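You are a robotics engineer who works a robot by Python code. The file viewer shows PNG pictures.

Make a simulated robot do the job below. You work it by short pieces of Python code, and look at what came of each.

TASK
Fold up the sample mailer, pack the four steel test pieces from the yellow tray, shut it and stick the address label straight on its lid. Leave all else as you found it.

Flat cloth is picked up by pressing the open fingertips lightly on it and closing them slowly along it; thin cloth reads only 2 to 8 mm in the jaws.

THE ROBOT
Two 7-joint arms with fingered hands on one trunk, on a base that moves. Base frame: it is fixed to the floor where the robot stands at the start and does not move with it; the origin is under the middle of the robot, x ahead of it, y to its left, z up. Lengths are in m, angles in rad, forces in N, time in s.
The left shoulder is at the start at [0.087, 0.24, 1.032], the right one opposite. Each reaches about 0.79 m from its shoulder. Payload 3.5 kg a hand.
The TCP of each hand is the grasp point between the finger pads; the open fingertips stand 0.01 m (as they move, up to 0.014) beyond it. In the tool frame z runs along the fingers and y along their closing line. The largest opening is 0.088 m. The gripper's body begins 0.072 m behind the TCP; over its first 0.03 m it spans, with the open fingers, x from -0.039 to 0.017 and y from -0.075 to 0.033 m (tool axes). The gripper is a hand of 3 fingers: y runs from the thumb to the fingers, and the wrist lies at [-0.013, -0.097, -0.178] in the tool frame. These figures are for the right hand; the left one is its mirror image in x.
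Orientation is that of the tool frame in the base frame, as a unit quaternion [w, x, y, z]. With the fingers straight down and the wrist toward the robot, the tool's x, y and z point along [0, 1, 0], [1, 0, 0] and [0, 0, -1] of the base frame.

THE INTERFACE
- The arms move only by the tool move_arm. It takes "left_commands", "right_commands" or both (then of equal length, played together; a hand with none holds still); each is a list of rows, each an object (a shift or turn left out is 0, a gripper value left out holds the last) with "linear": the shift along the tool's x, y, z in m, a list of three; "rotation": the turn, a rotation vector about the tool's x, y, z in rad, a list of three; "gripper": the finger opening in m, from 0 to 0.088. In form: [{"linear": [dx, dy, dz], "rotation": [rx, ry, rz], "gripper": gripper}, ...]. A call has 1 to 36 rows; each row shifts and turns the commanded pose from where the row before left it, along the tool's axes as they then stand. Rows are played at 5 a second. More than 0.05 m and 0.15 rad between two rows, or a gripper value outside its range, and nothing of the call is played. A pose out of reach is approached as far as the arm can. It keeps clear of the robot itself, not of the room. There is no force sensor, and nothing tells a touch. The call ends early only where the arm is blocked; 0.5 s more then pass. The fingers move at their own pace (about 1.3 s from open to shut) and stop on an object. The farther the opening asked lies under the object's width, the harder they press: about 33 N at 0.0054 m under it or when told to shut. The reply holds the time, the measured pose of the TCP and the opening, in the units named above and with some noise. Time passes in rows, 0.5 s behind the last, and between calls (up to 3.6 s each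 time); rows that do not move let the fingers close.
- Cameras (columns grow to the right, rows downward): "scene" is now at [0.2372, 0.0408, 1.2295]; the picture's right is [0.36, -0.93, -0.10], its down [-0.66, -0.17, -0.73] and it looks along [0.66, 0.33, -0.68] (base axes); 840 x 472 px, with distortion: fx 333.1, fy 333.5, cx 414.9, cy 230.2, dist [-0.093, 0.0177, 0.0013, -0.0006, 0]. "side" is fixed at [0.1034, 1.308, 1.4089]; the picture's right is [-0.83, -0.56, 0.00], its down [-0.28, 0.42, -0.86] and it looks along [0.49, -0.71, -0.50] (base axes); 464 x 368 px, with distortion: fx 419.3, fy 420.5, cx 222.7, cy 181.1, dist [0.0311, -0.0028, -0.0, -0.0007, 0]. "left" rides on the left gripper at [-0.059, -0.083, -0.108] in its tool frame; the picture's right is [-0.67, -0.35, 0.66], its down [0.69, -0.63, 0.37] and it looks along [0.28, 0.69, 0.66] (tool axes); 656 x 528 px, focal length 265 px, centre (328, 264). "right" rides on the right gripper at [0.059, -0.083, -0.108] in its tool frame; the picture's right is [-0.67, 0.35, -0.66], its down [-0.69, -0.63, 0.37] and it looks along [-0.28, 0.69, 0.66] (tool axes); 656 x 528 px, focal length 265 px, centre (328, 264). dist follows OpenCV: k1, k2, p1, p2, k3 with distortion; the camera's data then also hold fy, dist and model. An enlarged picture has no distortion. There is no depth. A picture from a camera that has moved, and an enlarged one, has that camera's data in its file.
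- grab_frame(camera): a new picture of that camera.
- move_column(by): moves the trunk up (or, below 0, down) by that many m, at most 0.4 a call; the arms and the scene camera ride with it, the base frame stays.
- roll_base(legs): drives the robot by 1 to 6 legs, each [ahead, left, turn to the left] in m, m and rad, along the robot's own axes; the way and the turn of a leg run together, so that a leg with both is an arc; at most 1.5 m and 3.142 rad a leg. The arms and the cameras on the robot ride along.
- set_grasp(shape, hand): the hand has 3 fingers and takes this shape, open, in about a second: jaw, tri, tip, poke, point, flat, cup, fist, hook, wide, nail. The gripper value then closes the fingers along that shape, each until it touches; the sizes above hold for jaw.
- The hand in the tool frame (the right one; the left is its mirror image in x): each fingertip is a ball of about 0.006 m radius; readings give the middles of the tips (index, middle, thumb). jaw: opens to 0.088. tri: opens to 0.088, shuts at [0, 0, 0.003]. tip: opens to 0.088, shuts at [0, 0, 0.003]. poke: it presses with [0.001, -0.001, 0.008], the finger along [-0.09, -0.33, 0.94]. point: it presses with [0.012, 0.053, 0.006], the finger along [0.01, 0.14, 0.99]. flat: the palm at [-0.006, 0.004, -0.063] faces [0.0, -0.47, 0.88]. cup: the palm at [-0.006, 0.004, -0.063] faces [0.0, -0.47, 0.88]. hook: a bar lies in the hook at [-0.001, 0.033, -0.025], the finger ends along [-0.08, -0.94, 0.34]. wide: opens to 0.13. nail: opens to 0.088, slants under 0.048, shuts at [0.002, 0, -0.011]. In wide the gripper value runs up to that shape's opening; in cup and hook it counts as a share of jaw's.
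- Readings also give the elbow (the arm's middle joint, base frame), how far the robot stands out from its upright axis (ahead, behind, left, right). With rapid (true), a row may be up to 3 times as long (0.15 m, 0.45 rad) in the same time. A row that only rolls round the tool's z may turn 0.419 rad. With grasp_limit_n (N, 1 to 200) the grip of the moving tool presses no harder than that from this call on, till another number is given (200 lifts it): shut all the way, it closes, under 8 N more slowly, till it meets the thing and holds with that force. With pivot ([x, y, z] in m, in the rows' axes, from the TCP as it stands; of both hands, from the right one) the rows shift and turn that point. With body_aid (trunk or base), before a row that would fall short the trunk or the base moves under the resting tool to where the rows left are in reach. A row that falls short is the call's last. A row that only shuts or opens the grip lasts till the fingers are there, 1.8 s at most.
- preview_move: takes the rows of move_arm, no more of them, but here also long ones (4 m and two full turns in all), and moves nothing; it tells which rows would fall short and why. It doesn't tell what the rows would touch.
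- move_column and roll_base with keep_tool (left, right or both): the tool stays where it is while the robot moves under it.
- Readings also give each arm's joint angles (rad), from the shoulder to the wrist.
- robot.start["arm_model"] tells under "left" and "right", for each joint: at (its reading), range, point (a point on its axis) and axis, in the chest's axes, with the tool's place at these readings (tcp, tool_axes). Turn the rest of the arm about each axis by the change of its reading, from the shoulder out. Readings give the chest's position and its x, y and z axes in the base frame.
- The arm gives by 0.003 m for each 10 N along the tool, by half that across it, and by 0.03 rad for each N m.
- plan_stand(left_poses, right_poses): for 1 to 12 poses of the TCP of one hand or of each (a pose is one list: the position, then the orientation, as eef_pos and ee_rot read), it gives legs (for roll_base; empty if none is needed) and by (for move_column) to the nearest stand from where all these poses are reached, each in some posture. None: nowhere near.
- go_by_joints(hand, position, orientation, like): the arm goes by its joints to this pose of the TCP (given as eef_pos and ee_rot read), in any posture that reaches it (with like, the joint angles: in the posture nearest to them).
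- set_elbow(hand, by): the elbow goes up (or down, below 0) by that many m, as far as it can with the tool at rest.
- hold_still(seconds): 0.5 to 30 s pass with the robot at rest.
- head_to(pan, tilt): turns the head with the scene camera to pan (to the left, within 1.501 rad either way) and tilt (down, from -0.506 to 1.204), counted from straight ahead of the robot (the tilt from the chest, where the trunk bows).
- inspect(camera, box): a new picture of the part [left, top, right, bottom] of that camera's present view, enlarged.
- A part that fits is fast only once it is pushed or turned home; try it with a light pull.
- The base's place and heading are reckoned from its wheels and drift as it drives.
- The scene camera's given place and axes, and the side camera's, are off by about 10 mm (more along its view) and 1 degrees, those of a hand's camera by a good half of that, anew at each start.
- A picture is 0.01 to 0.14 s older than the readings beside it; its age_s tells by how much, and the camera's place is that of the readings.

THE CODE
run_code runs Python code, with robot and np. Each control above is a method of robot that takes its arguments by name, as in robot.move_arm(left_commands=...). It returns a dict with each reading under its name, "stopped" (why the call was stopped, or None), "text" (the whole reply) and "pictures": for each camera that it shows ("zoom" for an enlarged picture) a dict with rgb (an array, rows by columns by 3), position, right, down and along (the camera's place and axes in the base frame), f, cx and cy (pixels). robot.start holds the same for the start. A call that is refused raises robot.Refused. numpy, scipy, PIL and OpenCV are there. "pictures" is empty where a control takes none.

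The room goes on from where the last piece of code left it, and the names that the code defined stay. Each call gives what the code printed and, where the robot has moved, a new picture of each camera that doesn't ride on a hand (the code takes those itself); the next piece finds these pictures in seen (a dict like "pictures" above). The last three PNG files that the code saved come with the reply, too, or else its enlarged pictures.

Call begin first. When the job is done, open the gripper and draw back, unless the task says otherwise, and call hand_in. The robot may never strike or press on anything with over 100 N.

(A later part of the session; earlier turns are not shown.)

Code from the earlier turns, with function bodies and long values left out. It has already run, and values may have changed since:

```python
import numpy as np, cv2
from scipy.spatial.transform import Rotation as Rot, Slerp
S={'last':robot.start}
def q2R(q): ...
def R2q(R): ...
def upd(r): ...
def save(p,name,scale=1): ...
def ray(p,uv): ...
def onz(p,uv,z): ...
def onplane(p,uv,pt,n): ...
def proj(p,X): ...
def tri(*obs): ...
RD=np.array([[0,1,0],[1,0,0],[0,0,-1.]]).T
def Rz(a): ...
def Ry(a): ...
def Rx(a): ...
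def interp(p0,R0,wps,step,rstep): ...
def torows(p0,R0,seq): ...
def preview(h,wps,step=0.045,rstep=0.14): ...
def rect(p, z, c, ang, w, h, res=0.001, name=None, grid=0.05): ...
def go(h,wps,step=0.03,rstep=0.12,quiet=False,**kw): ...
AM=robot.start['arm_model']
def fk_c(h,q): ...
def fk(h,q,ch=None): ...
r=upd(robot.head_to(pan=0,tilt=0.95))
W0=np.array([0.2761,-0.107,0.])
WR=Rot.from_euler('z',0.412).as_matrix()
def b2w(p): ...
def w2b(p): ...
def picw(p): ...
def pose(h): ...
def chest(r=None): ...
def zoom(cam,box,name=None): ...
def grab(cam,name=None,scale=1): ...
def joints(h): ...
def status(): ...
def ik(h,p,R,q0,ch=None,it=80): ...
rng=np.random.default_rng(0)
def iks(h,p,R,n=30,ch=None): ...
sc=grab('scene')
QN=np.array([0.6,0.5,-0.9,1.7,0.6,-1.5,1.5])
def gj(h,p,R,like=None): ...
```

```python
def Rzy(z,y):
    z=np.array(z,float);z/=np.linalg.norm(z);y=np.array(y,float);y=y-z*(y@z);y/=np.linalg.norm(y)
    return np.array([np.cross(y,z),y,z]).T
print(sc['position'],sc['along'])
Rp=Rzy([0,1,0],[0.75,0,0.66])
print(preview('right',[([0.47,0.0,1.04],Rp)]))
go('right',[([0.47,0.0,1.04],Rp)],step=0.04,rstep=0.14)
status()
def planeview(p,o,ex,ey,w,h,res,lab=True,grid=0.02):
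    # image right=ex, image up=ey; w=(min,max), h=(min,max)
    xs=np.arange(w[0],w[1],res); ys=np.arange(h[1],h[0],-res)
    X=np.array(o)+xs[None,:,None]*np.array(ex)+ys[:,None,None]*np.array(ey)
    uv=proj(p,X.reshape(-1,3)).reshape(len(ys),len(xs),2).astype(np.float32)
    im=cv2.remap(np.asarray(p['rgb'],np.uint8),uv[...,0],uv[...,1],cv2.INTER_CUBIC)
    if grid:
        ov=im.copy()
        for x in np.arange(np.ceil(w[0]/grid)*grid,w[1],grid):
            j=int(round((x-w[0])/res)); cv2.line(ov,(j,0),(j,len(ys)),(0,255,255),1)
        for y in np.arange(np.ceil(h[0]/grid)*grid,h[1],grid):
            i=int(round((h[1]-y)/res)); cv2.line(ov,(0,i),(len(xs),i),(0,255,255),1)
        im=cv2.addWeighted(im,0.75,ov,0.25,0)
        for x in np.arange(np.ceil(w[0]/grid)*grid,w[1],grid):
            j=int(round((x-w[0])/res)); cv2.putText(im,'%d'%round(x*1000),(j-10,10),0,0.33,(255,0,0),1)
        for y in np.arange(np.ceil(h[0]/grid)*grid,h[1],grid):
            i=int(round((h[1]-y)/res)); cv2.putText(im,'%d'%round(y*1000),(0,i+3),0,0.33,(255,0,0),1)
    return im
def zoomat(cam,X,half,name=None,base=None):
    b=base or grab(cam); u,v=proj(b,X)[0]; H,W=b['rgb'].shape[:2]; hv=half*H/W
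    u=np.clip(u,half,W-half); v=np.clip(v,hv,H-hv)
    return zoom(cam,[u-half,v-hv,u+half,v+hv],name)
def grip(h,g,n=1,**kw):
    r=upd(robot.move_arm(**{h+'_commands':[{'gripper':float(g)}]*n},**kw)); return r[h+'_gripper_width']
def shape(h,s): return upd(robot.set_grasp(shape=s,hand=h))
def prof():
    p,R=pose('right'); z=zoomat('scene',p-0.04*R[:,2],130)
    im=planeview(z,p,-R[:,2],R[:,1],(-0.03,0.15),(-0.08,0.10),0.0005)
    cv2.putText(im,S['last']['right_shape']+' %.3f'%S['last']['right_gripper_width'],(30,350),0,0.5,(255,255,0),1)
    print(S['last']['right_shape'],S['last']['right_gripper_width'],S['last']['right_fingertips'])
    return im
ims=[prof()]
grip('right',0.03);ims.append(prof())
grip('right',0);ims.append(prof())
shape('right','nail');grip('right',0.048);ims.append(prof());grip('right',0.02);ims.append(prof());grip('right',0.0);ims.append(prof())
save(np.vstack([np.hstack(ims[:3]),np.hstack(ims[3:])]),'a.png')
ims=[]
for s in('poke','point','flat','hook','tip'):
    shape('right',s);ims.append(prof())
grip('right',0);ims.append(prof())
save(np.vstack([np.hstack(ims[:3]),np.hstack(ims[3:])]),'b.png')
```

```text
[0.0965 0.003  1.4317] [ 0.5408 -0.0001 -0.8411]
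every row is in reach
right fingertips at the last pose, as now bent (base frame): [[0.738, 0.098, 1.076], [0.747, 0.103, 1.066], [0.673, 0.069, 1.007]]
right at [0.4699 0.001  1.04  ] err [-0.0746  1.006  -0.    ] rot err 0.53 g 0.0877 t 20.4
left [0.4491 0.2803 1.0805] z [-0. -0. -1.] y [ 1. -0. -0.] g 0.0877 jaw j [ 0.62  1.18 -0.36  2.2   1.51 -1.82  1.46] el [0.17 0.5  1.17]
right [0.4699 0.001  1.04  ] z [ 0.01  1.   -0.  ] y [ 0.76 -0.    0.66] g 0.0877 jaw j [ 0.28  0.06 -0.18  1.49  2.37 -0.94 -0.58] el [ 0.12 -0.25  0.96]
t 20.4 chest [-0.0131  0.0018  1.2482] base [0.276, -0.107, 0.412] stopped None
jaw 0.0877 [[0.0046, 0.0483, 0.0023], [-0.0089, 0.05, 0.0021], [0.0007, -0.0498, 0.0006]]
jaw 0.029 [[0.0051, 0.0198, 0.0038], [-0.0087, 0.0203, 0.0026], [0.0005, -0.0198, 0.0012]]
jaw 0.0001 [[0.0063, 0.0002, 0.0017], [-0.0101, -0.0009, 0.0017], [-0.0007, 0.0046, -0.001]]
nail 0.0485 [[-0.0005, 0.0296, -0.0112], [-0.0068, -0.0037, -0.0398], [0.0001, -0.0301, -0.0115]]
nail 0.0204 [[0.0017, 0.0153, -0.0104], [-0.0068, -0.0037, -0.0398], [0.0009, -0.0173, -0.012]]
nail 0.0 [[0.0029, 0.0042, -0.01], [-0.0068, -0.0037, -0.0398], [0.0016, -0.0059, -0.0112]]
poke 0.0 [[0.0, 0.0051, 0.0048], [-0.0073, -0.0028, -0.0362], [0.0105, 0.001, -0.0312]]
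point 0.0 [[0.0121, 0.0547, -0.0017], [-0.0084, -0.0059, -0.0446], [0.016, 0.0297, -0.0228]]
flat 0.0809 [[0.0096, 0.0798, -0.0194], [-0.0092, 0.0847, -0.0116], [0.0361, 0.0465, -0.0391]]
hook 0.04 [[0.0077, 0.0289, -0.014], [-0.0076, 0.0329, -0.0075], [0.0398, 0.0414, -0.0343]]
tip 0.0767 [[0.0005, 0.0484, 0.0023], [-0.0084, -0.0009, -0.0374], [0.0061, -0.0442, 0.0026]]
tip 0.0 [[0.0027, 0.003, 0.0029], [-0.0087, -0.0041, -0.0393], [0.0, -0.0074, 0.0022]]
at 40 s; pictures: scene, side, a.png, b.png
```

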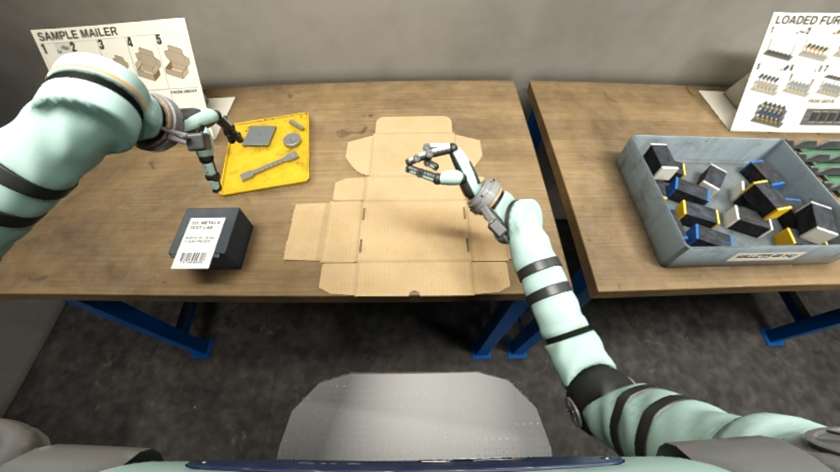

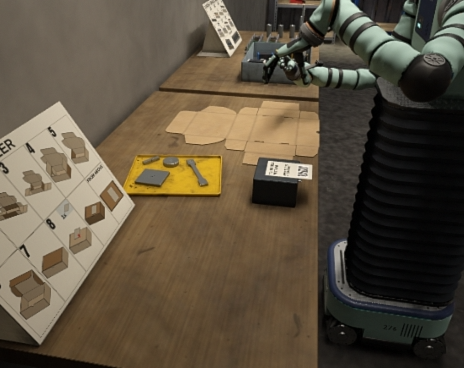

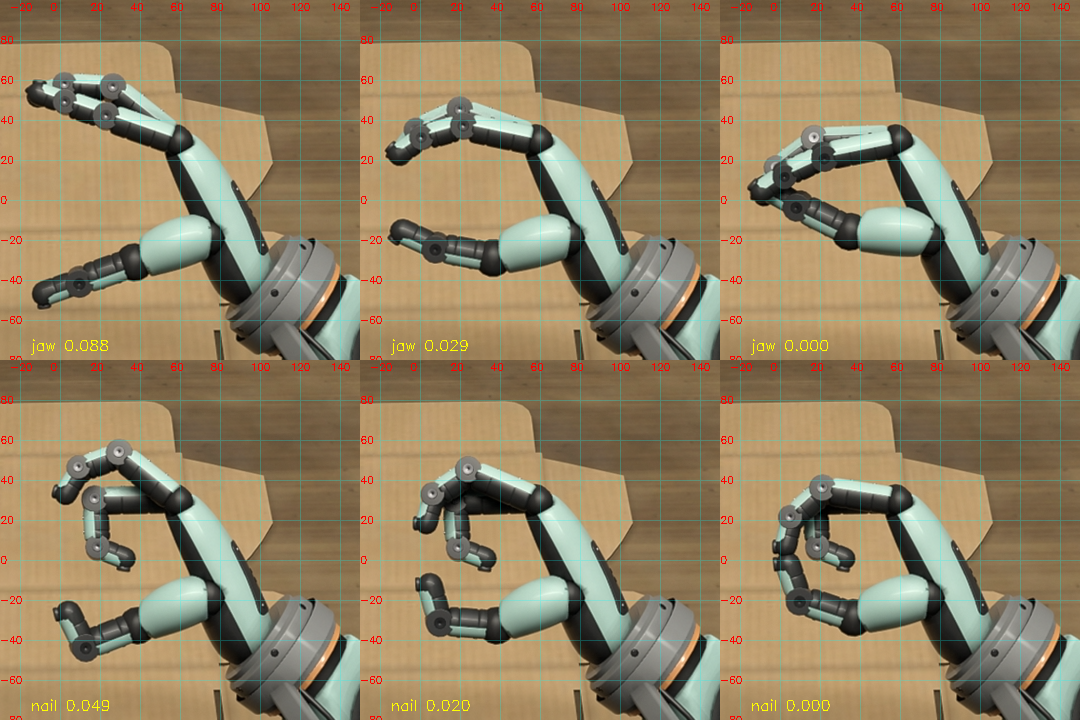

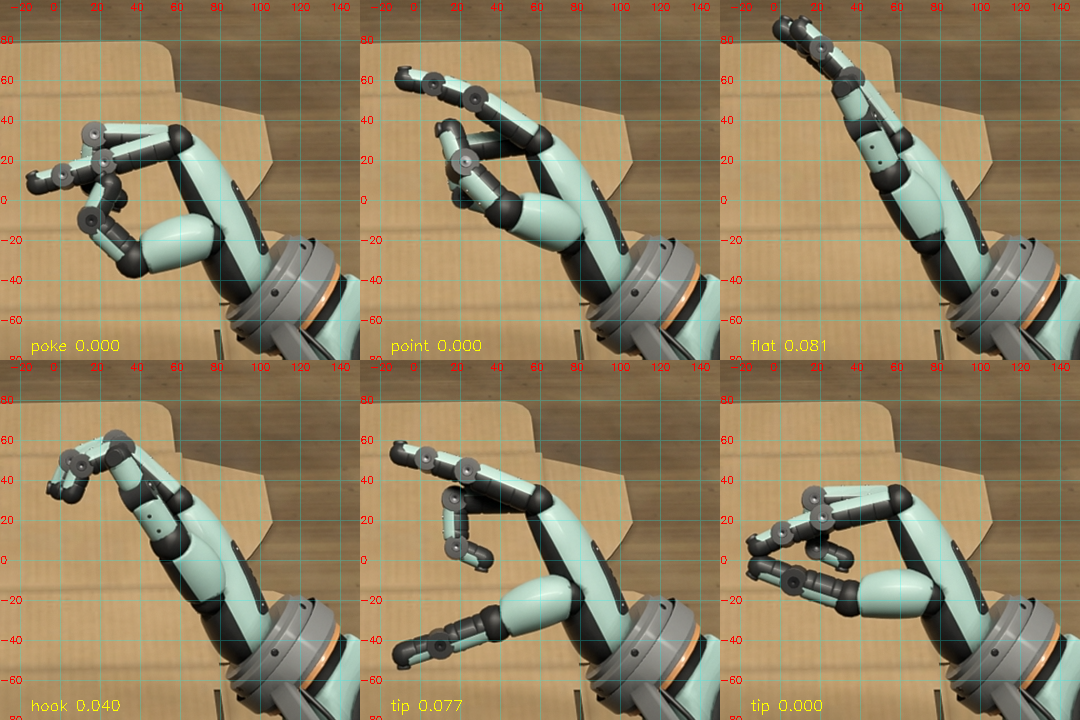

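```python
def tips(h):
    p,R=pose(h); return np.array(S['last'][h+'_fingertips'])@R.T+p
def RT(yaw,pitch=0,roll=0):
    # tool down, y toward heading yaw; pitch>0 swings the fingers toward +y (forward); roll about heading axis
    return Rz(yaw)@Rx(roll)@Ry(-pitch)@RD
shape('right','poke')
cal=[]
ims=[];ims2=[]
for P in [(0.40,0.08,1.0),(0.60,0.05,1.0),(0.55,-0.2,1.0),(0.36,-0.15,0.87),(0.60,-0.15,0.87),(0.60,0.08,0.87),(0.38,0.10,0.87),(0.48,0.0,0.87)]:
    go('right',[(P,RT(55,10))],step=0.04,rstep=0.14)
    z1=zoomat('scene',tips('right')[0],60); T=tips('right')[0]
    z2=zoomat('side',T,36)
    cal.append((T,z1,z2))
    for z,l,hw in((z1,ims,45),(z2,ims2,30)):
        u,v=proj(z,T)[0]; s=135/hw
        M=np.array([[s,0,135-s*u],[0,s,135-s*v]]); im=cv2.warpAffine(z['rgb'],M,(270,270),flags=cv2.INTER_CUBIC)
        im=(255*(im/255.)**0.7).astype(np.uint8)
        cv2.drawMarker(im,(135,135),(255,0,0),0,10); l.append(im)
save(np.vstack([np.hstack(ims[:4]),np.hstack(ims[4:])]),'a.png')
save(np.vstack([np.hstack(ims2[:4]),np.hstack(ims2[4:])]),'b.png')
status()
```

```text
right at [0.4017 0.0795 1.0003] err [ 1.7425 -0.5245  0.3   ] rot err 0.31 g 0.0 t 44.5
right at [0.601  0.0489 0.9969] err [ 0.9849 -1.0653 -3.1   ] rot err 0.27 g 0.0 t 46.1
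right at [ 0.5512 -0.2006  1.0025] err [ 1.1911 -0.6069  2.5   ] rot err 0.21 g 0.0 t 48.0
right at [ 0.3569 -0.1488  0.8698] err [-3.1071  1.2365 -0.2   ] rot err 0.15 g 0.0 t 49.7
right at [ 0.6012 -0.1469  0.8702] err [1.1684 3.0718 0.2   ] rot err 0.31 g 0.0 t 51.6
right at [0.6027 0.0785 0.8692] err [ 2.6791 -1.467  -0.8   ] rot err 0.31 g 0.0 t 53.3
right at [0.3793 0.0993 0.8679] err [-0.6886 -0.6817 -2.1   ] rot err 0.41 g 0.0 t 55.1
right at [0.4774 0.     0.8731] err [-2.6362  0.0471  3.1   ] rot err 0.3 g 0.0 t 56.5
left [0.449  0.2798 1.0813] z [-0. -0. -1.] y [ 1. -0. -0.] g 0.0877 jaw j [ 0.62  1.18 -0.36  2.2   1.51 -1.82  1.46] el [0.17 0.5  1.17]
right [0.4774 0.     0.8731] z [ 0.1   0.14 -0.99] y [0.57 0.81 0.17] g 0.0 poke j [ 0.68  0.48 -0.87  1.59  1.04 -0.94  0.24] el [ 0.23 -0.33  1.04]
t 56.5 chest [-0.0135  0.0004  1.2452] base [0.2759, -0.107, 0.412] stopped None
at 56 s; pictures: scene, side, a.png, b.png
```

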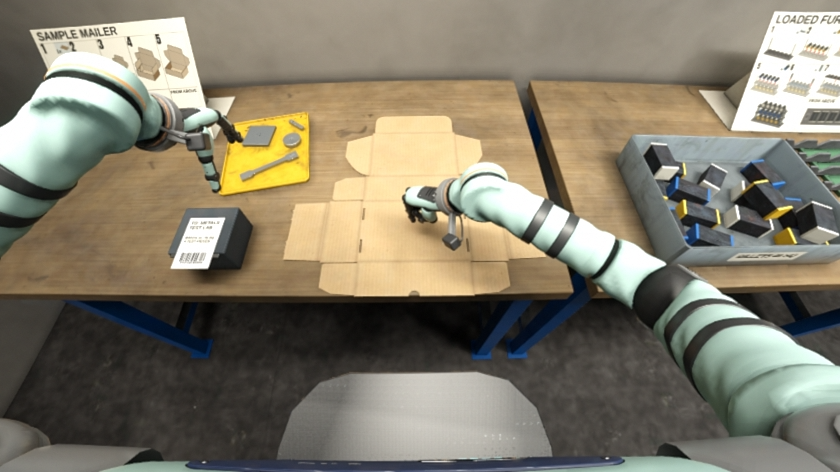

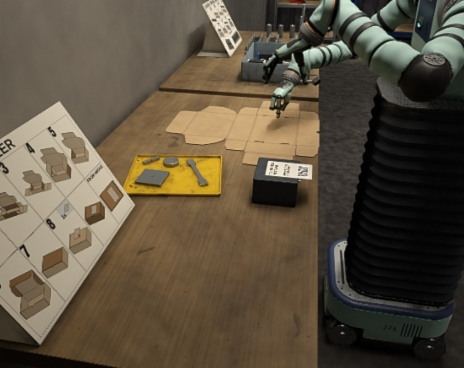

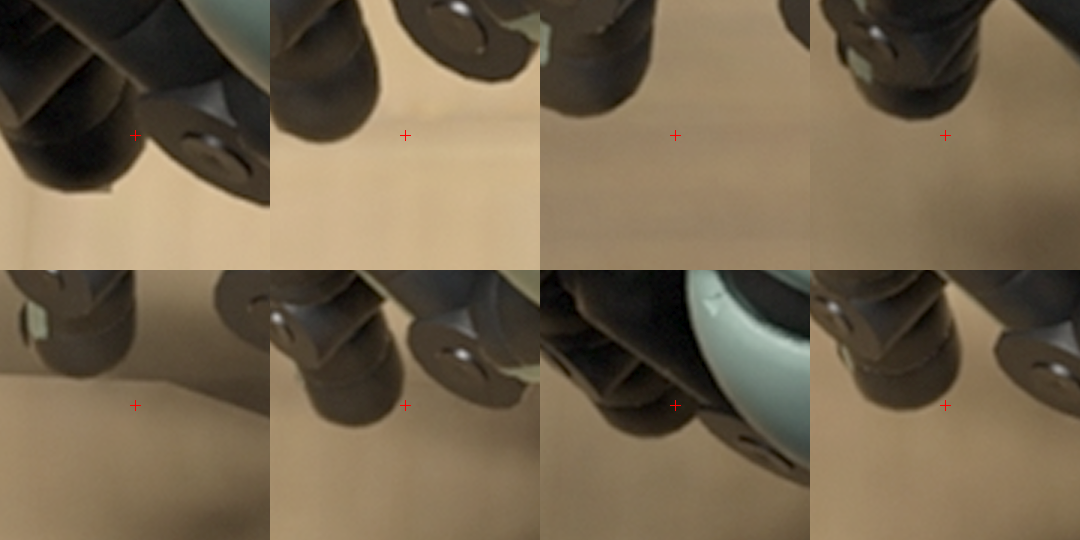

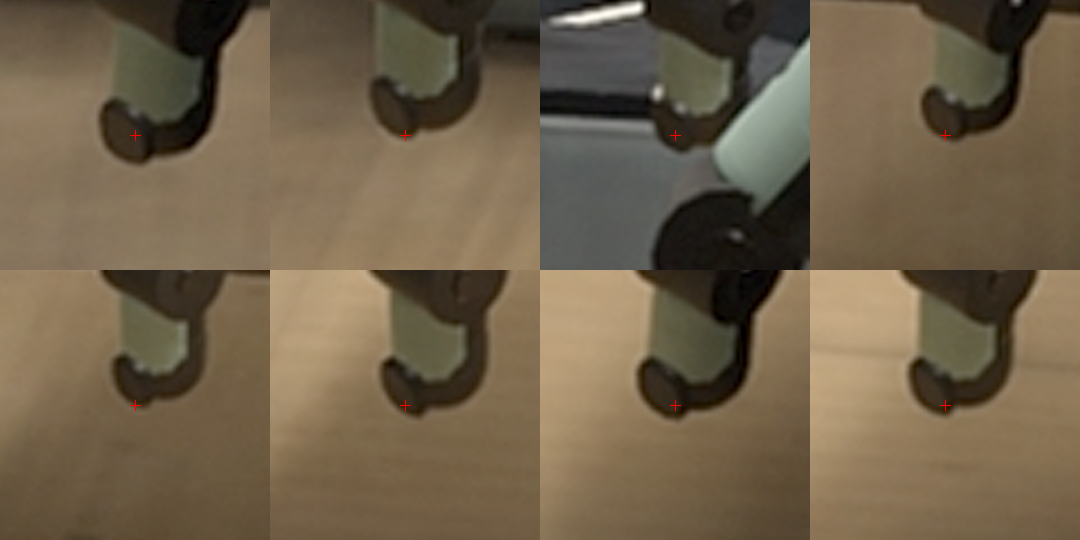

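```python
from scipy.optimize import least_squares
o1=[(78,125),(54,86),(45,56),(107,62),(83,59),(84,109),(107,112),(95,87)]
o2=[(166,107),(165,86),(163,108),(167,91),(165,91),(172,96),(164,95),(158,95)]
def applyc(p,x):
    C=np.array([p['right'],p['down'],p['along']]).T; C2=C@Rot.from_rotvec(x[3:]).as_matrix()
    q=dict(p); q['position']=np.array(p['position'])+C@x[:3]; q['right'],q['down'],q['along']=C2.T; return q
CAL={}
OBS={}
for name,idx,o,hw in(('scene',1,o1,45),('side',2,o2,30)):
    obs=[(c[idx],c[0],proj(c[idx],c[0])[0]+(np.array(oo)-135)*hw/135) for c,oo in zip(cal,o)]
    OBS[name]=obs
    def res(x):
        r=[]
        for p,T,uv in obs:
            d=np.linalg.norm(T-p['position']); r+=list((proj(applyc(p,x),T)[0]-uv)*d/p['f']/0.001)
        return np.r_[r,x[:2]/0.01,x[2]/0.015,x[3:]/0.017]
    s=least_squares(res,np.zeros(6)); print(name,s.x,s.fun.round(1)); CAL[name]=s.x
def picc(cam,p):
    q=picw(p); q['raw']={k:q[k] for k in('position','right','down','along')}
    return applyc(q,CAL[cam]) if cam in CAL else q
def zoom(cam,box,name=None):
    r=upd(robot.inspect(camera=cam,box=[int(round(b)) for b in box])); p=picc(cam,r['pictures']['zoom'])
    if name: save(p,name)
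    return p
def grab(cam,name=None,scale=1):
    r=upd(robot.grab_frame(camera=cam)); p=picc(cam,r['pictures'][cam])
    if name: save(p,name,scale)
    return p
for i in range(4):
    upd(robot.hold_still(seconds=0.5)); print(pose('right')[0],chest()[0])
go('right',[((0.45,-0.28,1.02),RT(20))],step=0.04)
def top(p,z,xr,yr,res=0.0006,name=None,grid=0.02):
    im=planeview(p,[0,0,z],[0,-1,0],[1,0,0],(-yr[1],-yr[0]),xr,res,grid=grid)
    if name: save(im,name)
    return im
z1=zoom('scene',[220,100,600,314]); top(z1,0.828,(0.3,0.9),(-0.32,0.32),name='a.png')
z2=zoom('side',[160,70,330,205]); top(z2,0.828,(0.3,0.9),(-0.32,0.32),name='b.png')
```

```text
scene [ 0.0056 -0.0021 -0.0015 -0.0098 -0.0025  0.0193] [-0.1 -0.6 -0.1  1.5  1.5 -0.5 -0.4 -0.4 -0.4  0.4 -0.4 -0.6  0.2 -0.2 -0.4  0.3  0.6 -0.2 -0.1 -0.6 -0.1  1.1]
side [-0.0018  0.0007 -0.0046 -0.0032 -0.0014 -0.0007] [-0.2 -1.   0.4  1.3  0.4 -1.4 -0.7  0.7  0.1  0.6 -0.6 -0.2 -0.2 -0.   0.7  0.1 -0.2  0.1 -0.3 -0.2 -0.1 -0. ]
[0.4772 0.0002 0.8729] [-0.0135  0.0004  1.2452]
[0.4771 0.0004 0.873 ] [-0.0135  0.0005  1.2452]
[0.4771 0.0004 0.873 ] [-0.0135  0.0006  1.2452]
[0.4771 0.0004 0.873 ] [-0.0135  0.0006  1.2452]
right at [ 0.4513 -0.2797  1.0186] err [ 1.3452  0.2534 -1.4   ] rot err 0.64 g 0.0 t 60.7
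at 61 s; pictures: scene, side, a.png, b.png
```

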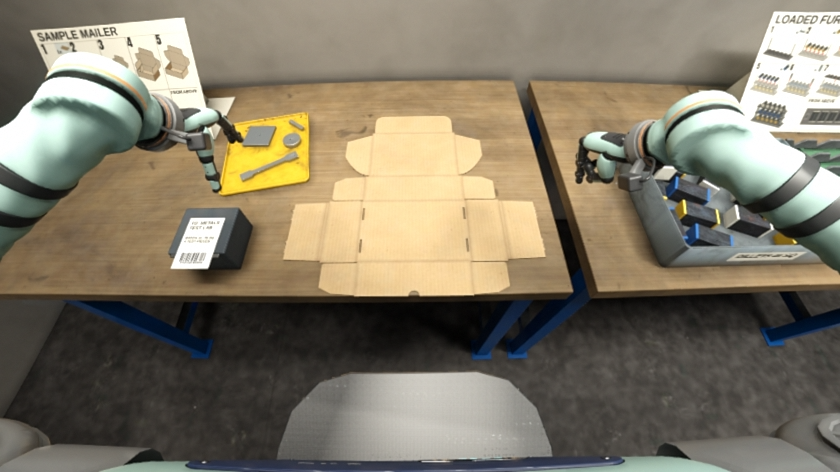

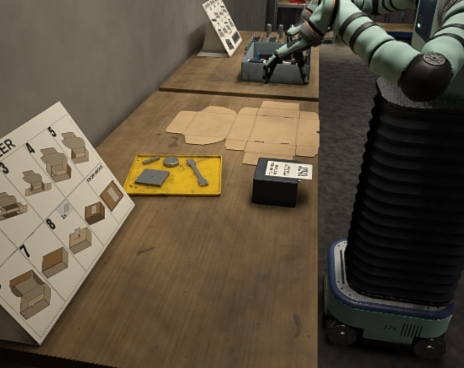

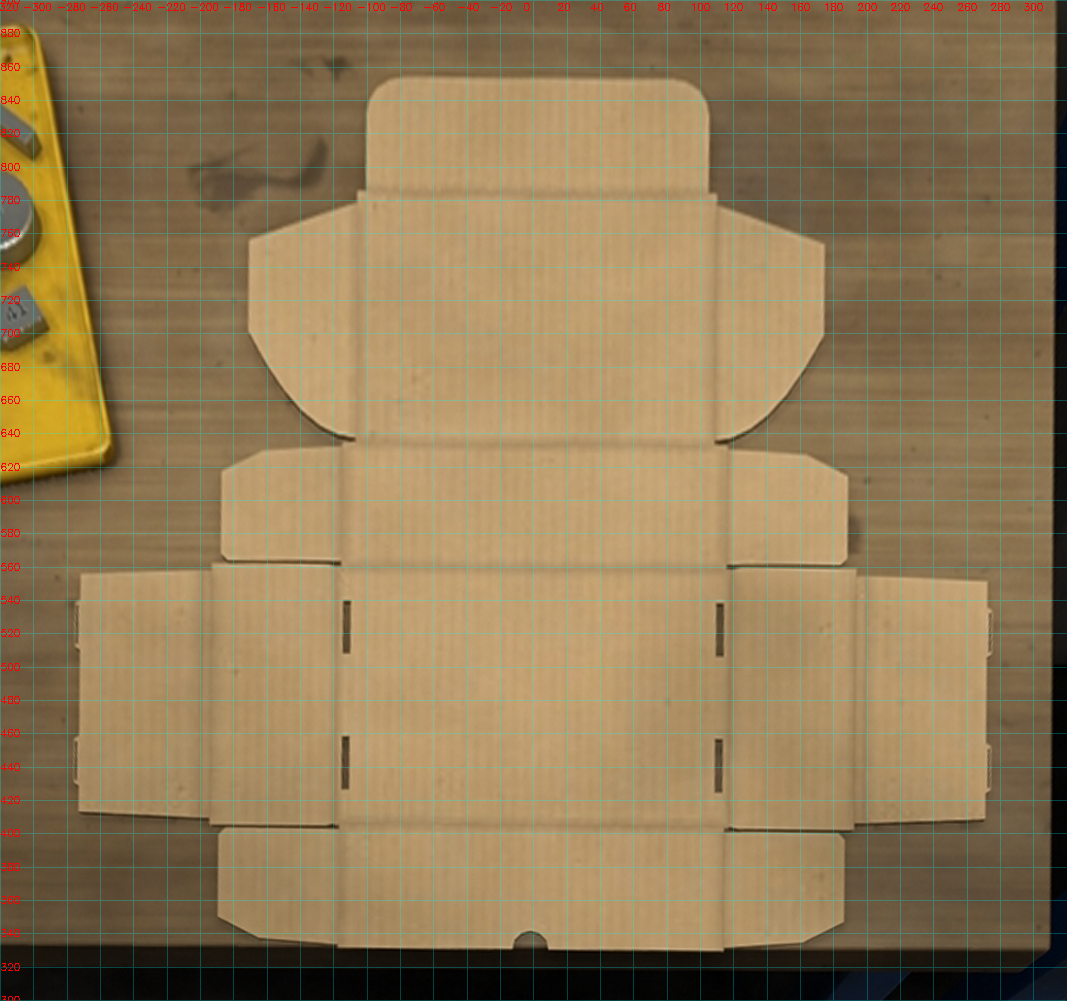

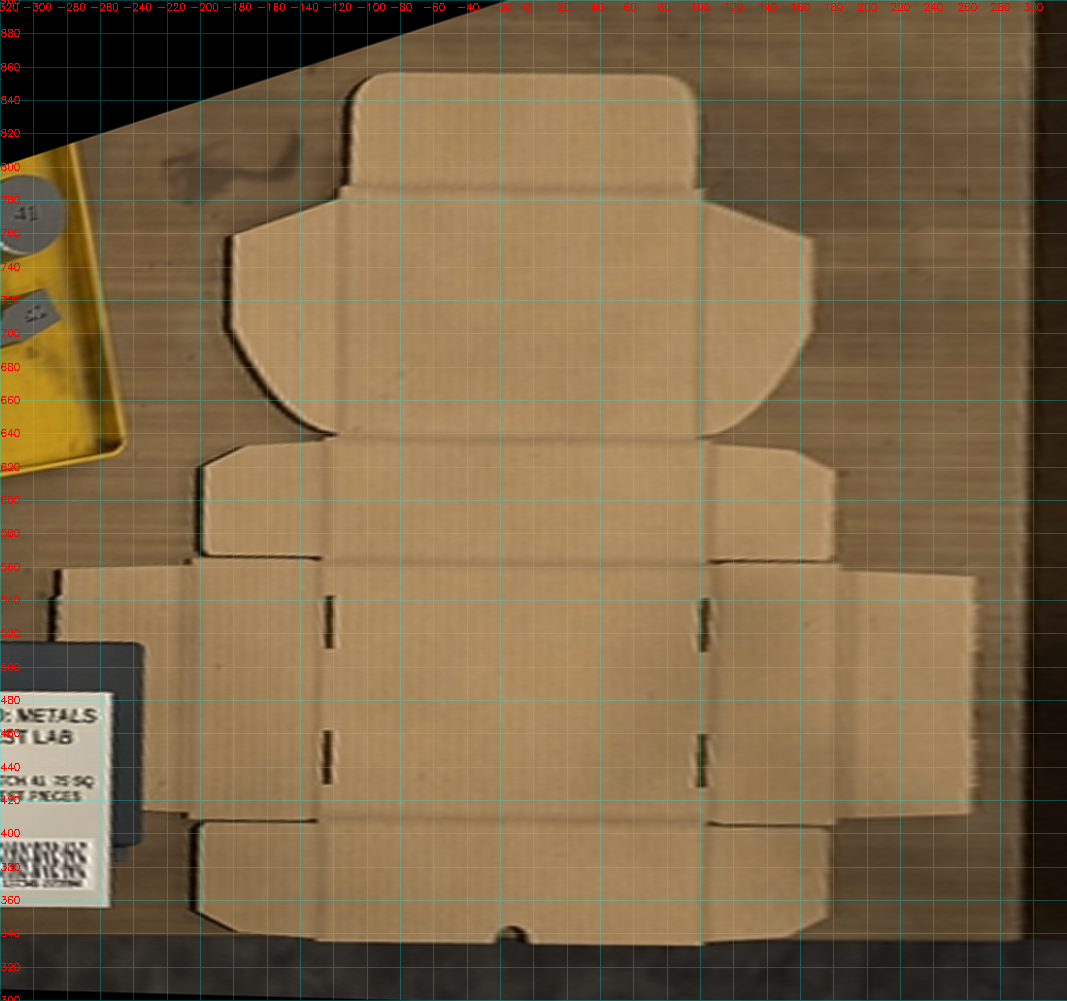

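```python
go('right',[((0.48,-0.0,0.90),RT(55,10)),((0.48,0,0.845),None)],step=0.03)
p,R=pose('right')
for i in range(8):
    d=R.T@np.array([0,0,-0.002])
    r=upd(robot.move_arm(right_commands=[{'linear':[float(x) for x in d]}]))
    print(i,pose('right')[0],tips('right')[0],r['right_fingertips'][0],r['stopped'],r['t'])
for i in range(2):
    r=upd(robot.move_arm(right_commands=[{'linear':[0,0,0]}]))
    print(i,pose('right')[0],tips('right')[0],r['right_fingertips'][0],r['stopped'],r['t'])
zoom('side',[225,90,325,170],'a.png')
grab('right','b.png',1.5);
```

```text
right at [ 0.4826 -0.0019  0.8419] err [ 2.6153 -1.9205 -3.1   ] rot err 0.48 g 0.0 t 63.7
0 [ 0.4832 -0.0028  0.84  ] [ 0.482  -0.001   0.8371] [0.002, 0.0003, 0.003] None 64.2
1 [ 0.4829 -0.0013  0.8394] [0.4817 0.0005 0.8365] [0.002, 0.0003, 0.003] None 64.7
2 [ 0.482  -0.0012  0.837 ] [0.4809 0.0006 0.8341] [0.002, 0.0003, 0.003] None 65.2
3 [ 0.4819 -0.0005  0.8353] [0.4808 0.0013 0.8324] [0.002, 0.0003, 0.003] None 65.9
4 [ 0.4825 -0.0017  0.8338] [0.4813 0.0001 0.8309] [0.002, 0.0003, 0.003] None 66.3
5 [ 0.482  -0.0015  0.8309] [ 0.4809 -0.0003  0.828 ] [0.0017, -0.0001, 0.0029] None 66.8
6 [ 0.4817 -0.0013  0.8313] [0.4804 0.0002 0.8298] [0.0019, 0.0002, 0.0015] None 67.4
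7 [ 0.4819 -0.0008  0.8308] [0.479  0.0008 0.8287] [0.0033, -0.0007, 0.002] None 67.9
0 [ 0.482  -0.0007  0.8309] [0.4791 0.001  0.8288] [0.0033, -0.0007, 0.002] None 68.2
1 [ 0.4816 -0.001   0.8312] [0.4801 0.0006 0.829 ] [0.0022, 0.0001, 0.0022] None 68.8
at 69 s; pictures: scene, side, a.png, b.png
```

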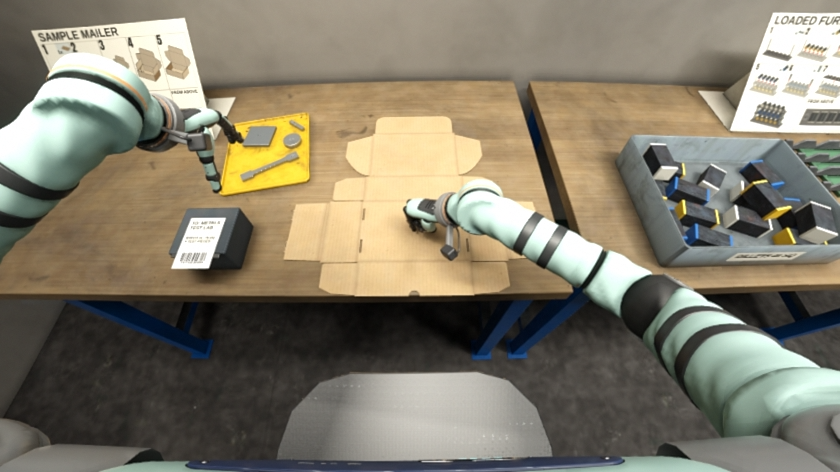

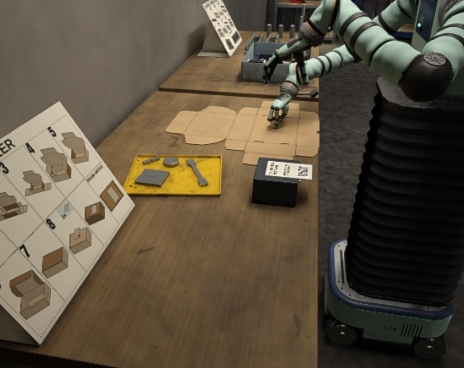

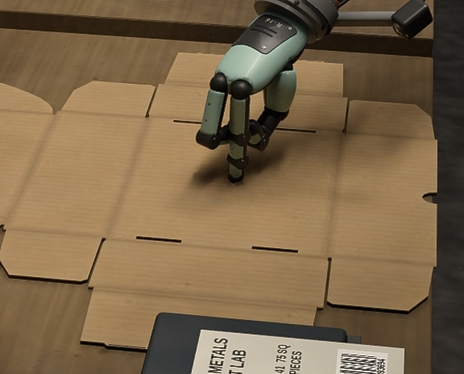

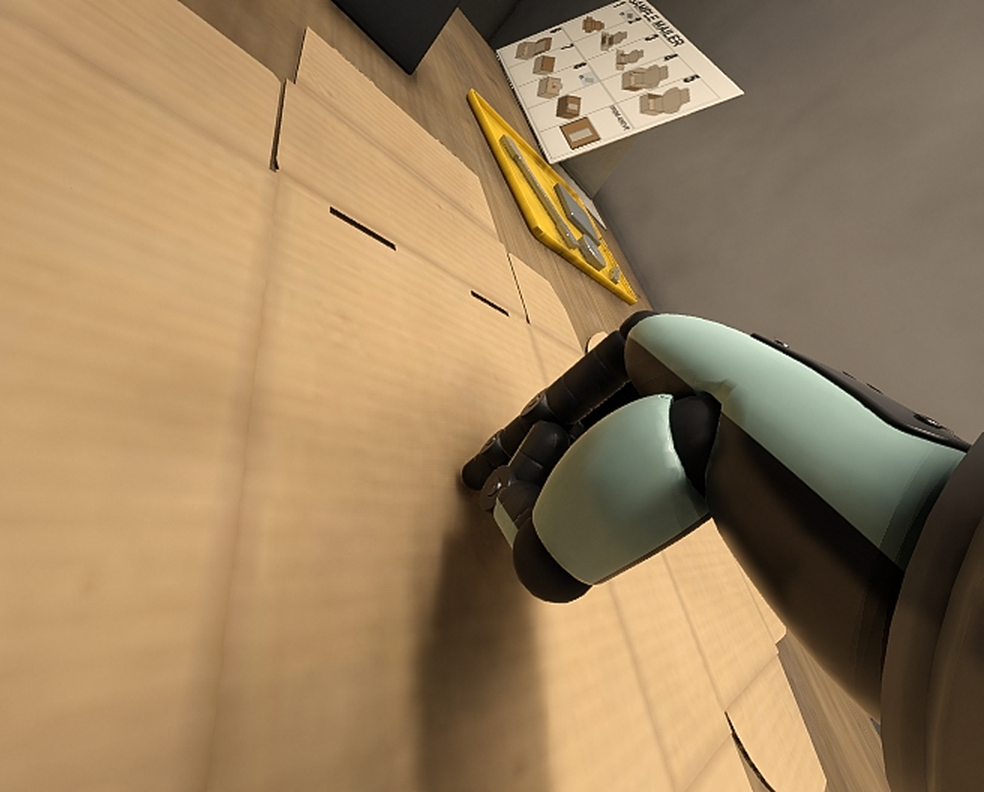

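```python
CMD={}
def sync(h,n=3):
    ps=[];Rs=[]
    for i in range(n):
        upd(robot.hold_still(seconds=0.5)); p,R=pose(h); ps.append(p);Rs.append(R)
    CMD[h]=(np.mean(ps,0),Rot.from_matrix(Rs).mean().as_matrix())
def report(h,r):
    p,R=pose(h); c,C=CMD[h]
    print(h,'at',p,'err',((p-c)*1000).round(1),'rot',round(float(np.degrees(Rot.from_matrix(R.T@C).magnitude())),1),'g',r[h+'_gripper_width'],'t',r['t'])
def play(seqs,quiet=False,**kw):
    n=max(len(s) for s in seqs.values())
    for h in seqs: seqs[h]=list(seqs[h])+[(seqs[h][-1][0],seqs[h][-1][1],None)]*(n-len(seqs[h]))
    for i in range(0,n,36):
        args={h+'_commands':torows(*CMD[h],s[i:i+36]) for h,s in seqs.items()}
        r=upd(robot.move_arm(**args,**kw))
        for h,s in seqs.items(): CMD[h]=s[i:i+36][-1][:2]
        extra=[l for l in r['text'].split('\n') if not any(l.startswith(k) for k in('t:','left_','right_','left joints','right joints','trunk travel','robot x','stands out','chest','head pan'))]
        if r['stopped'] or extra:
            print('NOTE',r['stopped'],extra)
            if r['stopped'] or any('short' in e for e in extra):
                for h in seqs: report(h,r); CMD[h]=pose(h)
                raise RuntimeError('move stopped')
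    if not quiet:
        for h in seqs: report(h,r)
    return r
def go(h,wps,step=0.03,rstep=0.12,quiet=False,**kw):
    return play({h:interp(*CMD[h],wps,step,rstep)},quiet,**kw)
def go2(wl,wr,step=0.03,rstep=0.12,quiet=False,**kw):
    return play({'left':interp(*CMD['left'],wl,step,rstep),'right':interp(*CMD['right'],wr,step,rstep)},quiet,**kw)
def rel(h,d,step=0.01,**kw): return go(h,[(CMD[h][0]+np.array(d,float),None)],step=step,**kw)
def preview(h,wps,step=0.045,rstep=0.14,start=None):
    p0,R0=CMD[h]; seq=interp(p0,R0,wps,step,rstep)
    if len(seq)>36: seq=interp(p0,R0,wps,1,1)
    r=robot.preview_move(**{h+'_commands':torows(p0,R0,seq)}); return r['text'].split('\n')[0]
def gj(h,p,R,like=None):
    q,ok=ik(h,np.array(p,float),R,QN if like is None else like)
    print('ik',ok,q.round(2))
    r=upd(robot.go_by_joints(hand=h,position=[float(x) for x in w2b(p)],orientation=R2q(WR@R),like=[float(x) for x in q]))
    CMD[h]=(np.array(p,float),R)
    if r['stopped']: print('STOPPED',r['stopped']); CMD[h]=pose(h)
    report(h,r); return r
CMD['left']=(np.array([0.45,0.28,1.08]),RD)
CMD['right']=(np.array([0.482,-0.001,0.8265]),RT(55,10))
rel('right',[-0.022,0,0],step=0.005)
rel('right',[0,0,0.05],step=0.02)
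go('right',[((0.45,-0.25,0.98),RT(20))])
report('left',S['last'])
z1=zoom('scene',[220,100,600,314]); top(z1,0.823,(0.28,0.88),(-0.32,0.32),name='a.png');
```

```text
right at [0.4631 0.0009 0.8313] err [3.1 1.9 4.8] rot 0.5 g 0.0 t 70.3
right at [ 0.4592 -0.0003  0.8779] err [-0.8  0.7  1.4] rot 0.5 g 0.0 t 71.4
right at [ 0.4483 -0.2507  0.9827] err [-1.7 -0.7  2.7] rot 0.4 g 0.0 t 73.8
left at [0.4486 0.2792 1.08  ] err [-1.4 -0.8 -0. ] rot 0.1 g 0.0877 t 73.8
at 74 s; pictures: scene, side, a.png
```

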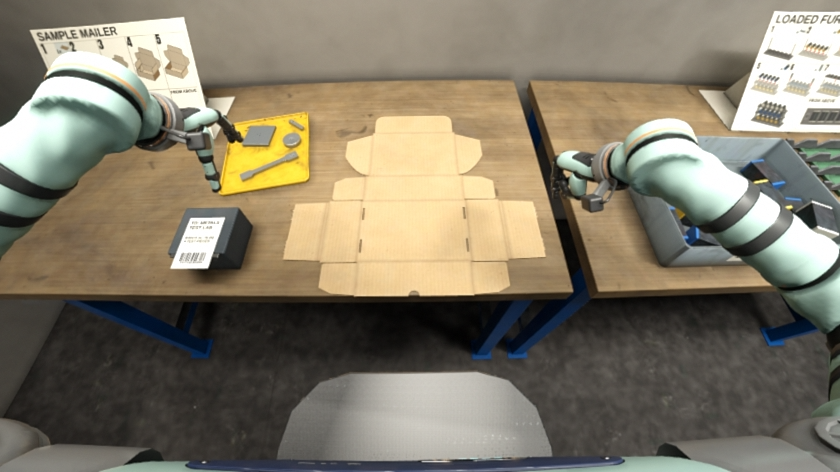

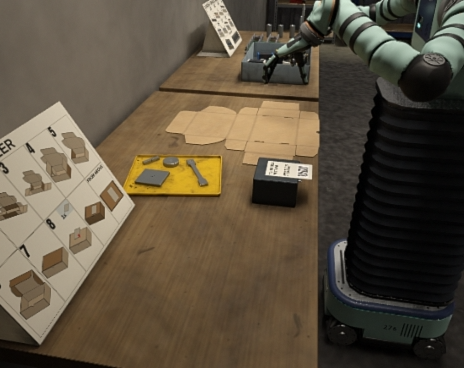

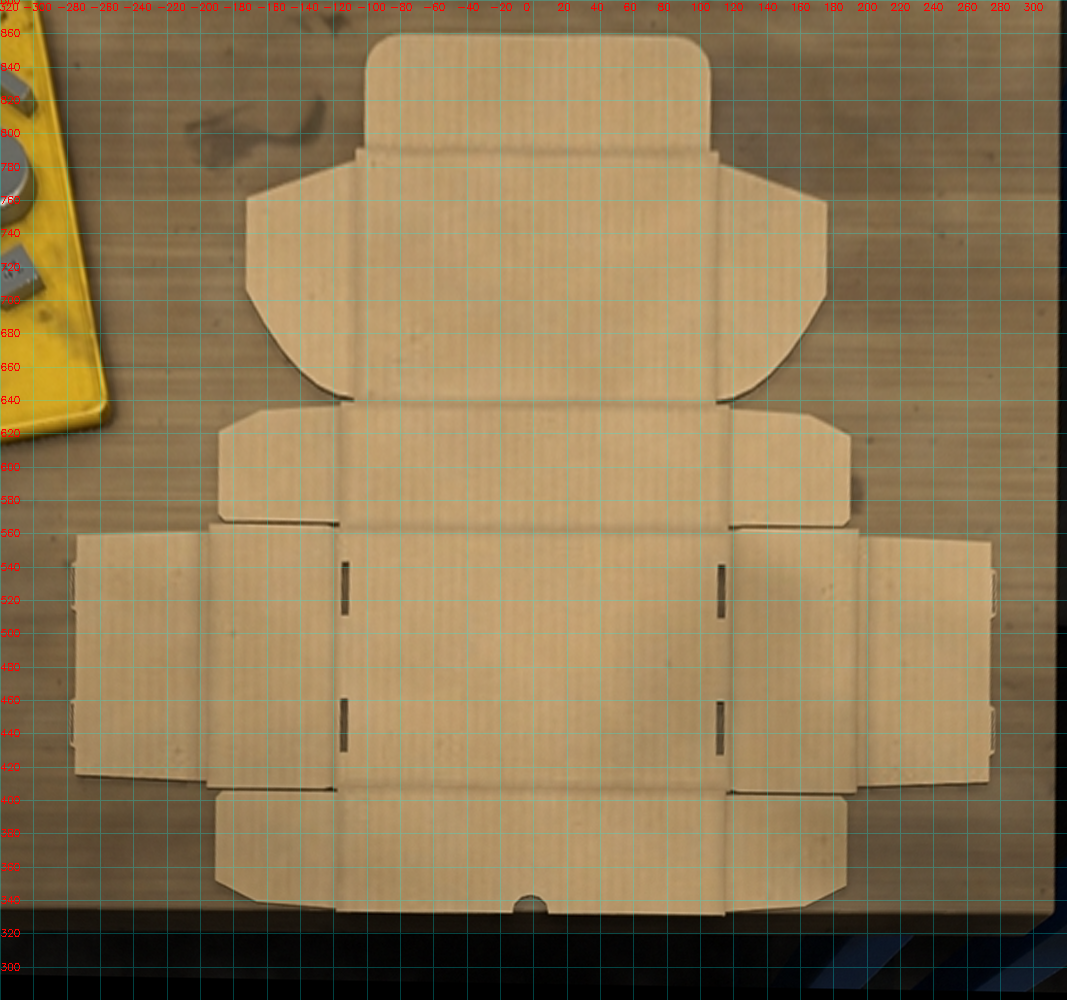

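```python
shape('right','jaw')
go('right',[((0.49,-0.02,0.90),RT(65,0))])
go('right',[((0.49,-0.02,0.84),None)],step=0.02)
go('right',[((0.49,-0.02,0.826),None)],step=0.005); print(tips('right'))
rel('right',[-0.022,0,0],step=0.005); print(tips('right'))
z1=zoom('scene',[220,100,600,314]); top(z1,0.823,(0.28,0.88),(-0.32,0.32),name='a.png');
```

```text
right at [ 0.4896 -0.0209  0.8999] err [-0.4 -0.9 -0.1] rot 0.7 g 0.0817 t 77.4
right at [ 0.4903 -0.0207  0.8391] err [ 0.3 -0.7 -0.9] rot 0.7 g 0.0817 t 78.9
right at [ 0.49   -0.0195  0.8323] err [0.  0.5 6.3] rot 0.7 g 0.0807 t 80.1
[[ 0.5072  0.027   0.8305]
 [ 0.5192  0.0206  0.831 ]
 [ 0.4684 -0.0643  0.8304]]
right at [ 0.4707 -0.018   0.8312] err [2.7 2.  5.2] rot 1.0 g 0.0823 t 82.0
[[ 0.4882  0.0283  0.8295]
 [ 0.5022  0.0274  0.83  ]
 [ 0.4488 -0.0627  0.8292]]
at 82 s; pictures: scene, side, a.png
```

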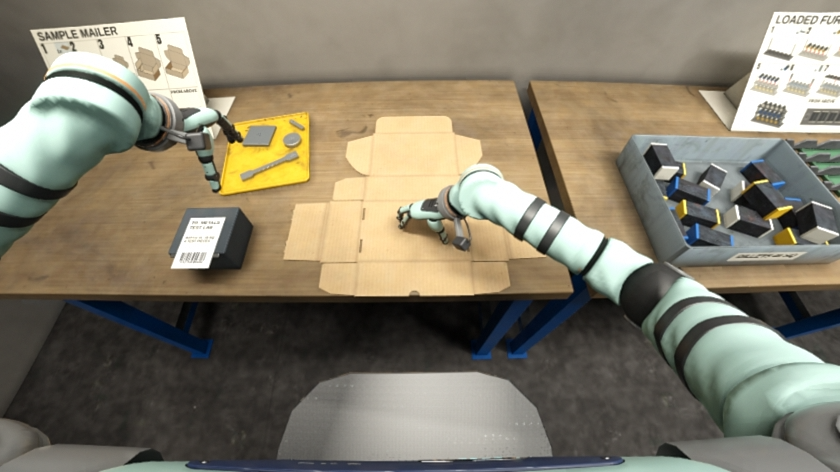

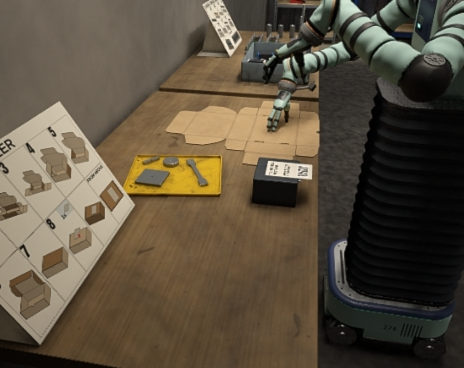

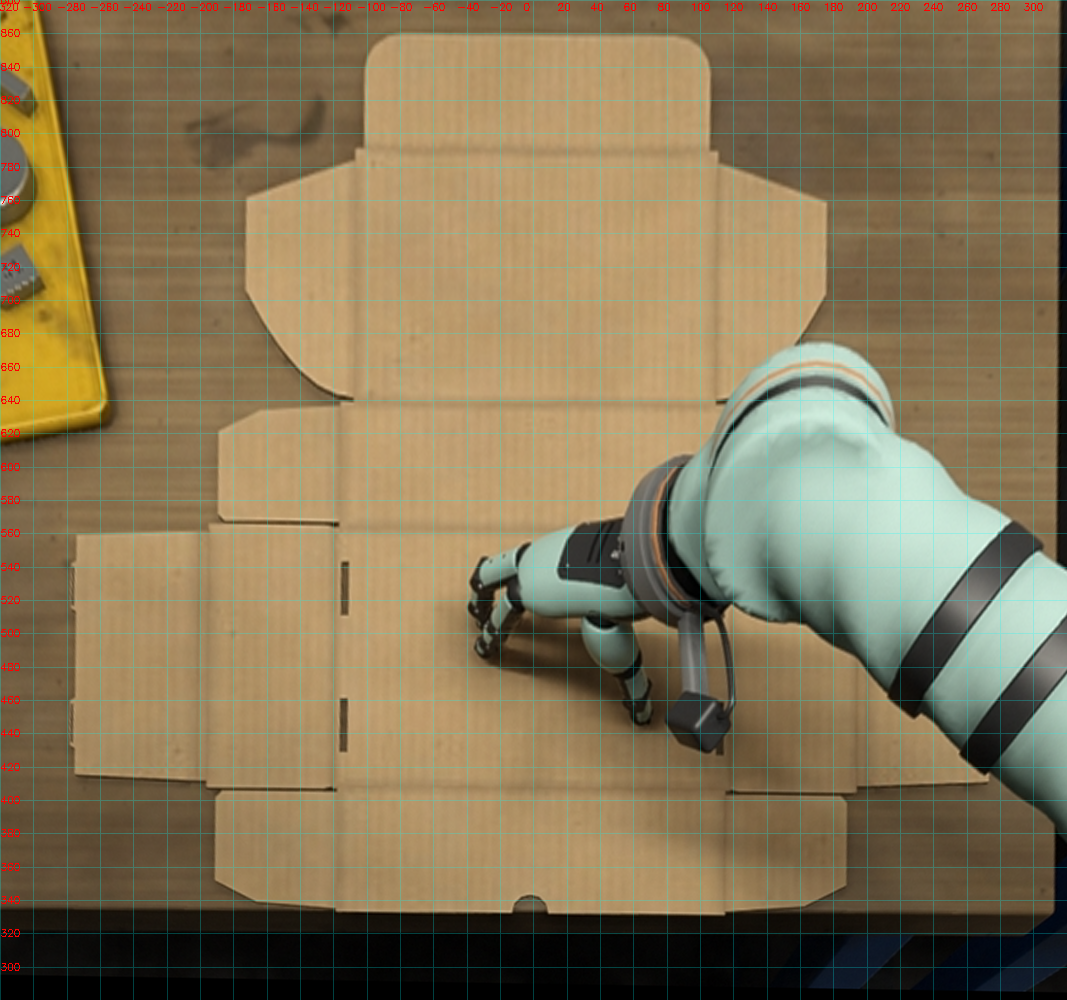

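```python
rel('right',[0,0,0.02])
print(preview('right',[((0.522,-0.085,0.846),RT(80,0))]))
go('right',[((0.522,-0.085,0.846),RT(80,0))])
go('right',[((0.522,-0.085,0.828),None)],step=0.006); print(tips('right'))
shape('left','nail'); grip('left',0.046); print(S['last']['left_fingertips'])
sc=grab('scene'); sd=grab('side')
print('column corner',tri((sc,(325,378)),(sd,(380,84))))
TH=np.array([0,-0.029,-0.0115])
def tcpfor(pt,R,off): return np.array(pt,float)-R@np.array(off)
for yaw in (0,-20,-35,-50):
    R=RT(yaw,22)
    print(yaw,preview('left',[((0.40,0.10,0.95),R),(tcpfor((0.322,0.04,0.86),R,TH),R),(tcpfor((0.322,0.04,0.81),R,TH),R)]))
```

```text
right at [ 0.4673 -0.0205  0.8455] err [-0.7 -0.5 -0.5] rot 0.6 g 0.0872 t 82.9
every row is in reach
right at [ 0.5228 -0.0838  0.8457] err [ 0.8  1.2 -0.3] rot 0.4 g 0.088 t 83.9
right at [ 0.5221 -0.0861  0.8316] err [ 0.1 -1.1  3.6] rot 0.5 g 0.0873 t 84.9
[[ 0.5267 -0.0368  0.8297]
 [ 0.5411 -0.0381  0.829 ]
 [ 0.513  -0.136   0.8305]]
[[-0.0009, 0.0293, -0.011], [0.0082, -0.0029, -0.0398], [-0.0012, -0.0292, -0.0106]]
column corner (array([0.1693, 0.1007, 1.0286]), [0.014681177456146862, 0.014681177456146896])
0 every row is in reach
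-20 every row is in reach
-35 every row is in reach
-50 every row is in reach
at 88 s; pictures: scene, side
```

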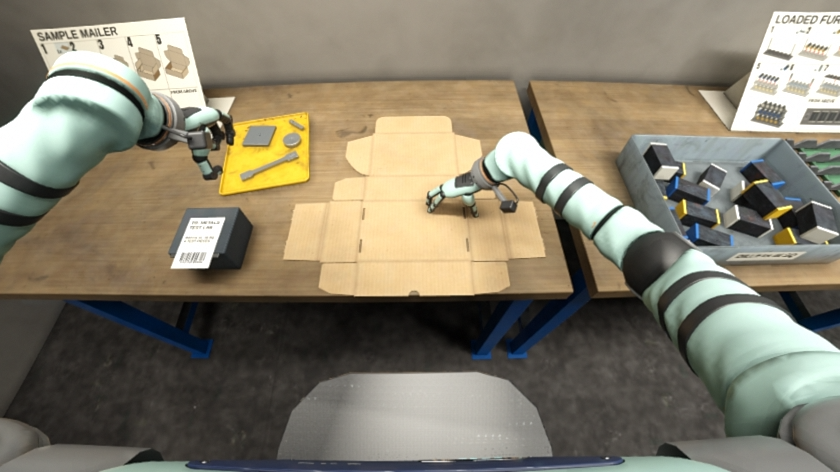

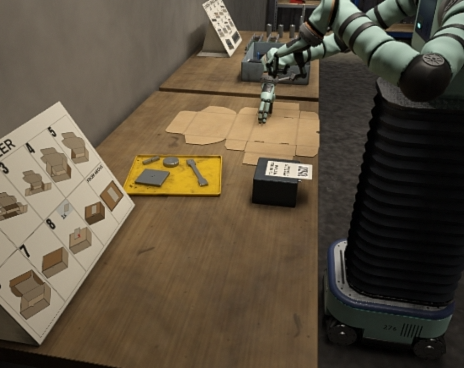

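```python
TH=np.array([-0.001,-0.0292,-0.011])
R=RT(-20,24)
go('left',[((0.40,0.10,0.95),R),(tcpfor((0.318,0.04,0.86),R,TH),R)])
go('left',[(tcpfor((0.320,0.04,0.816),R,TH),R)],step=0.01); print(tips('left'))
z=zoomat('side',(0.335,0.04,0.83),38); save(z,'a.png',2)
grab('left','b.png',1.4);
```

```text
left at [0.3467 0.0294 0.8615] err [-0.9 -0.9 -0.3] rot 0.2 g 0.0458 t 92.0
left at [0.3516 0.0298 0.8182] err [ 1.9 -0.5  0.4] rot 0.2 g 0.0458 t 93.4
[[0.3723 0.0214 0.8401]
 [0.3368 0.044  0.8534]
 [0.3223 0.0403 0.8164]]
at 93 s; pictures: scene, side, a.png, b.png
```

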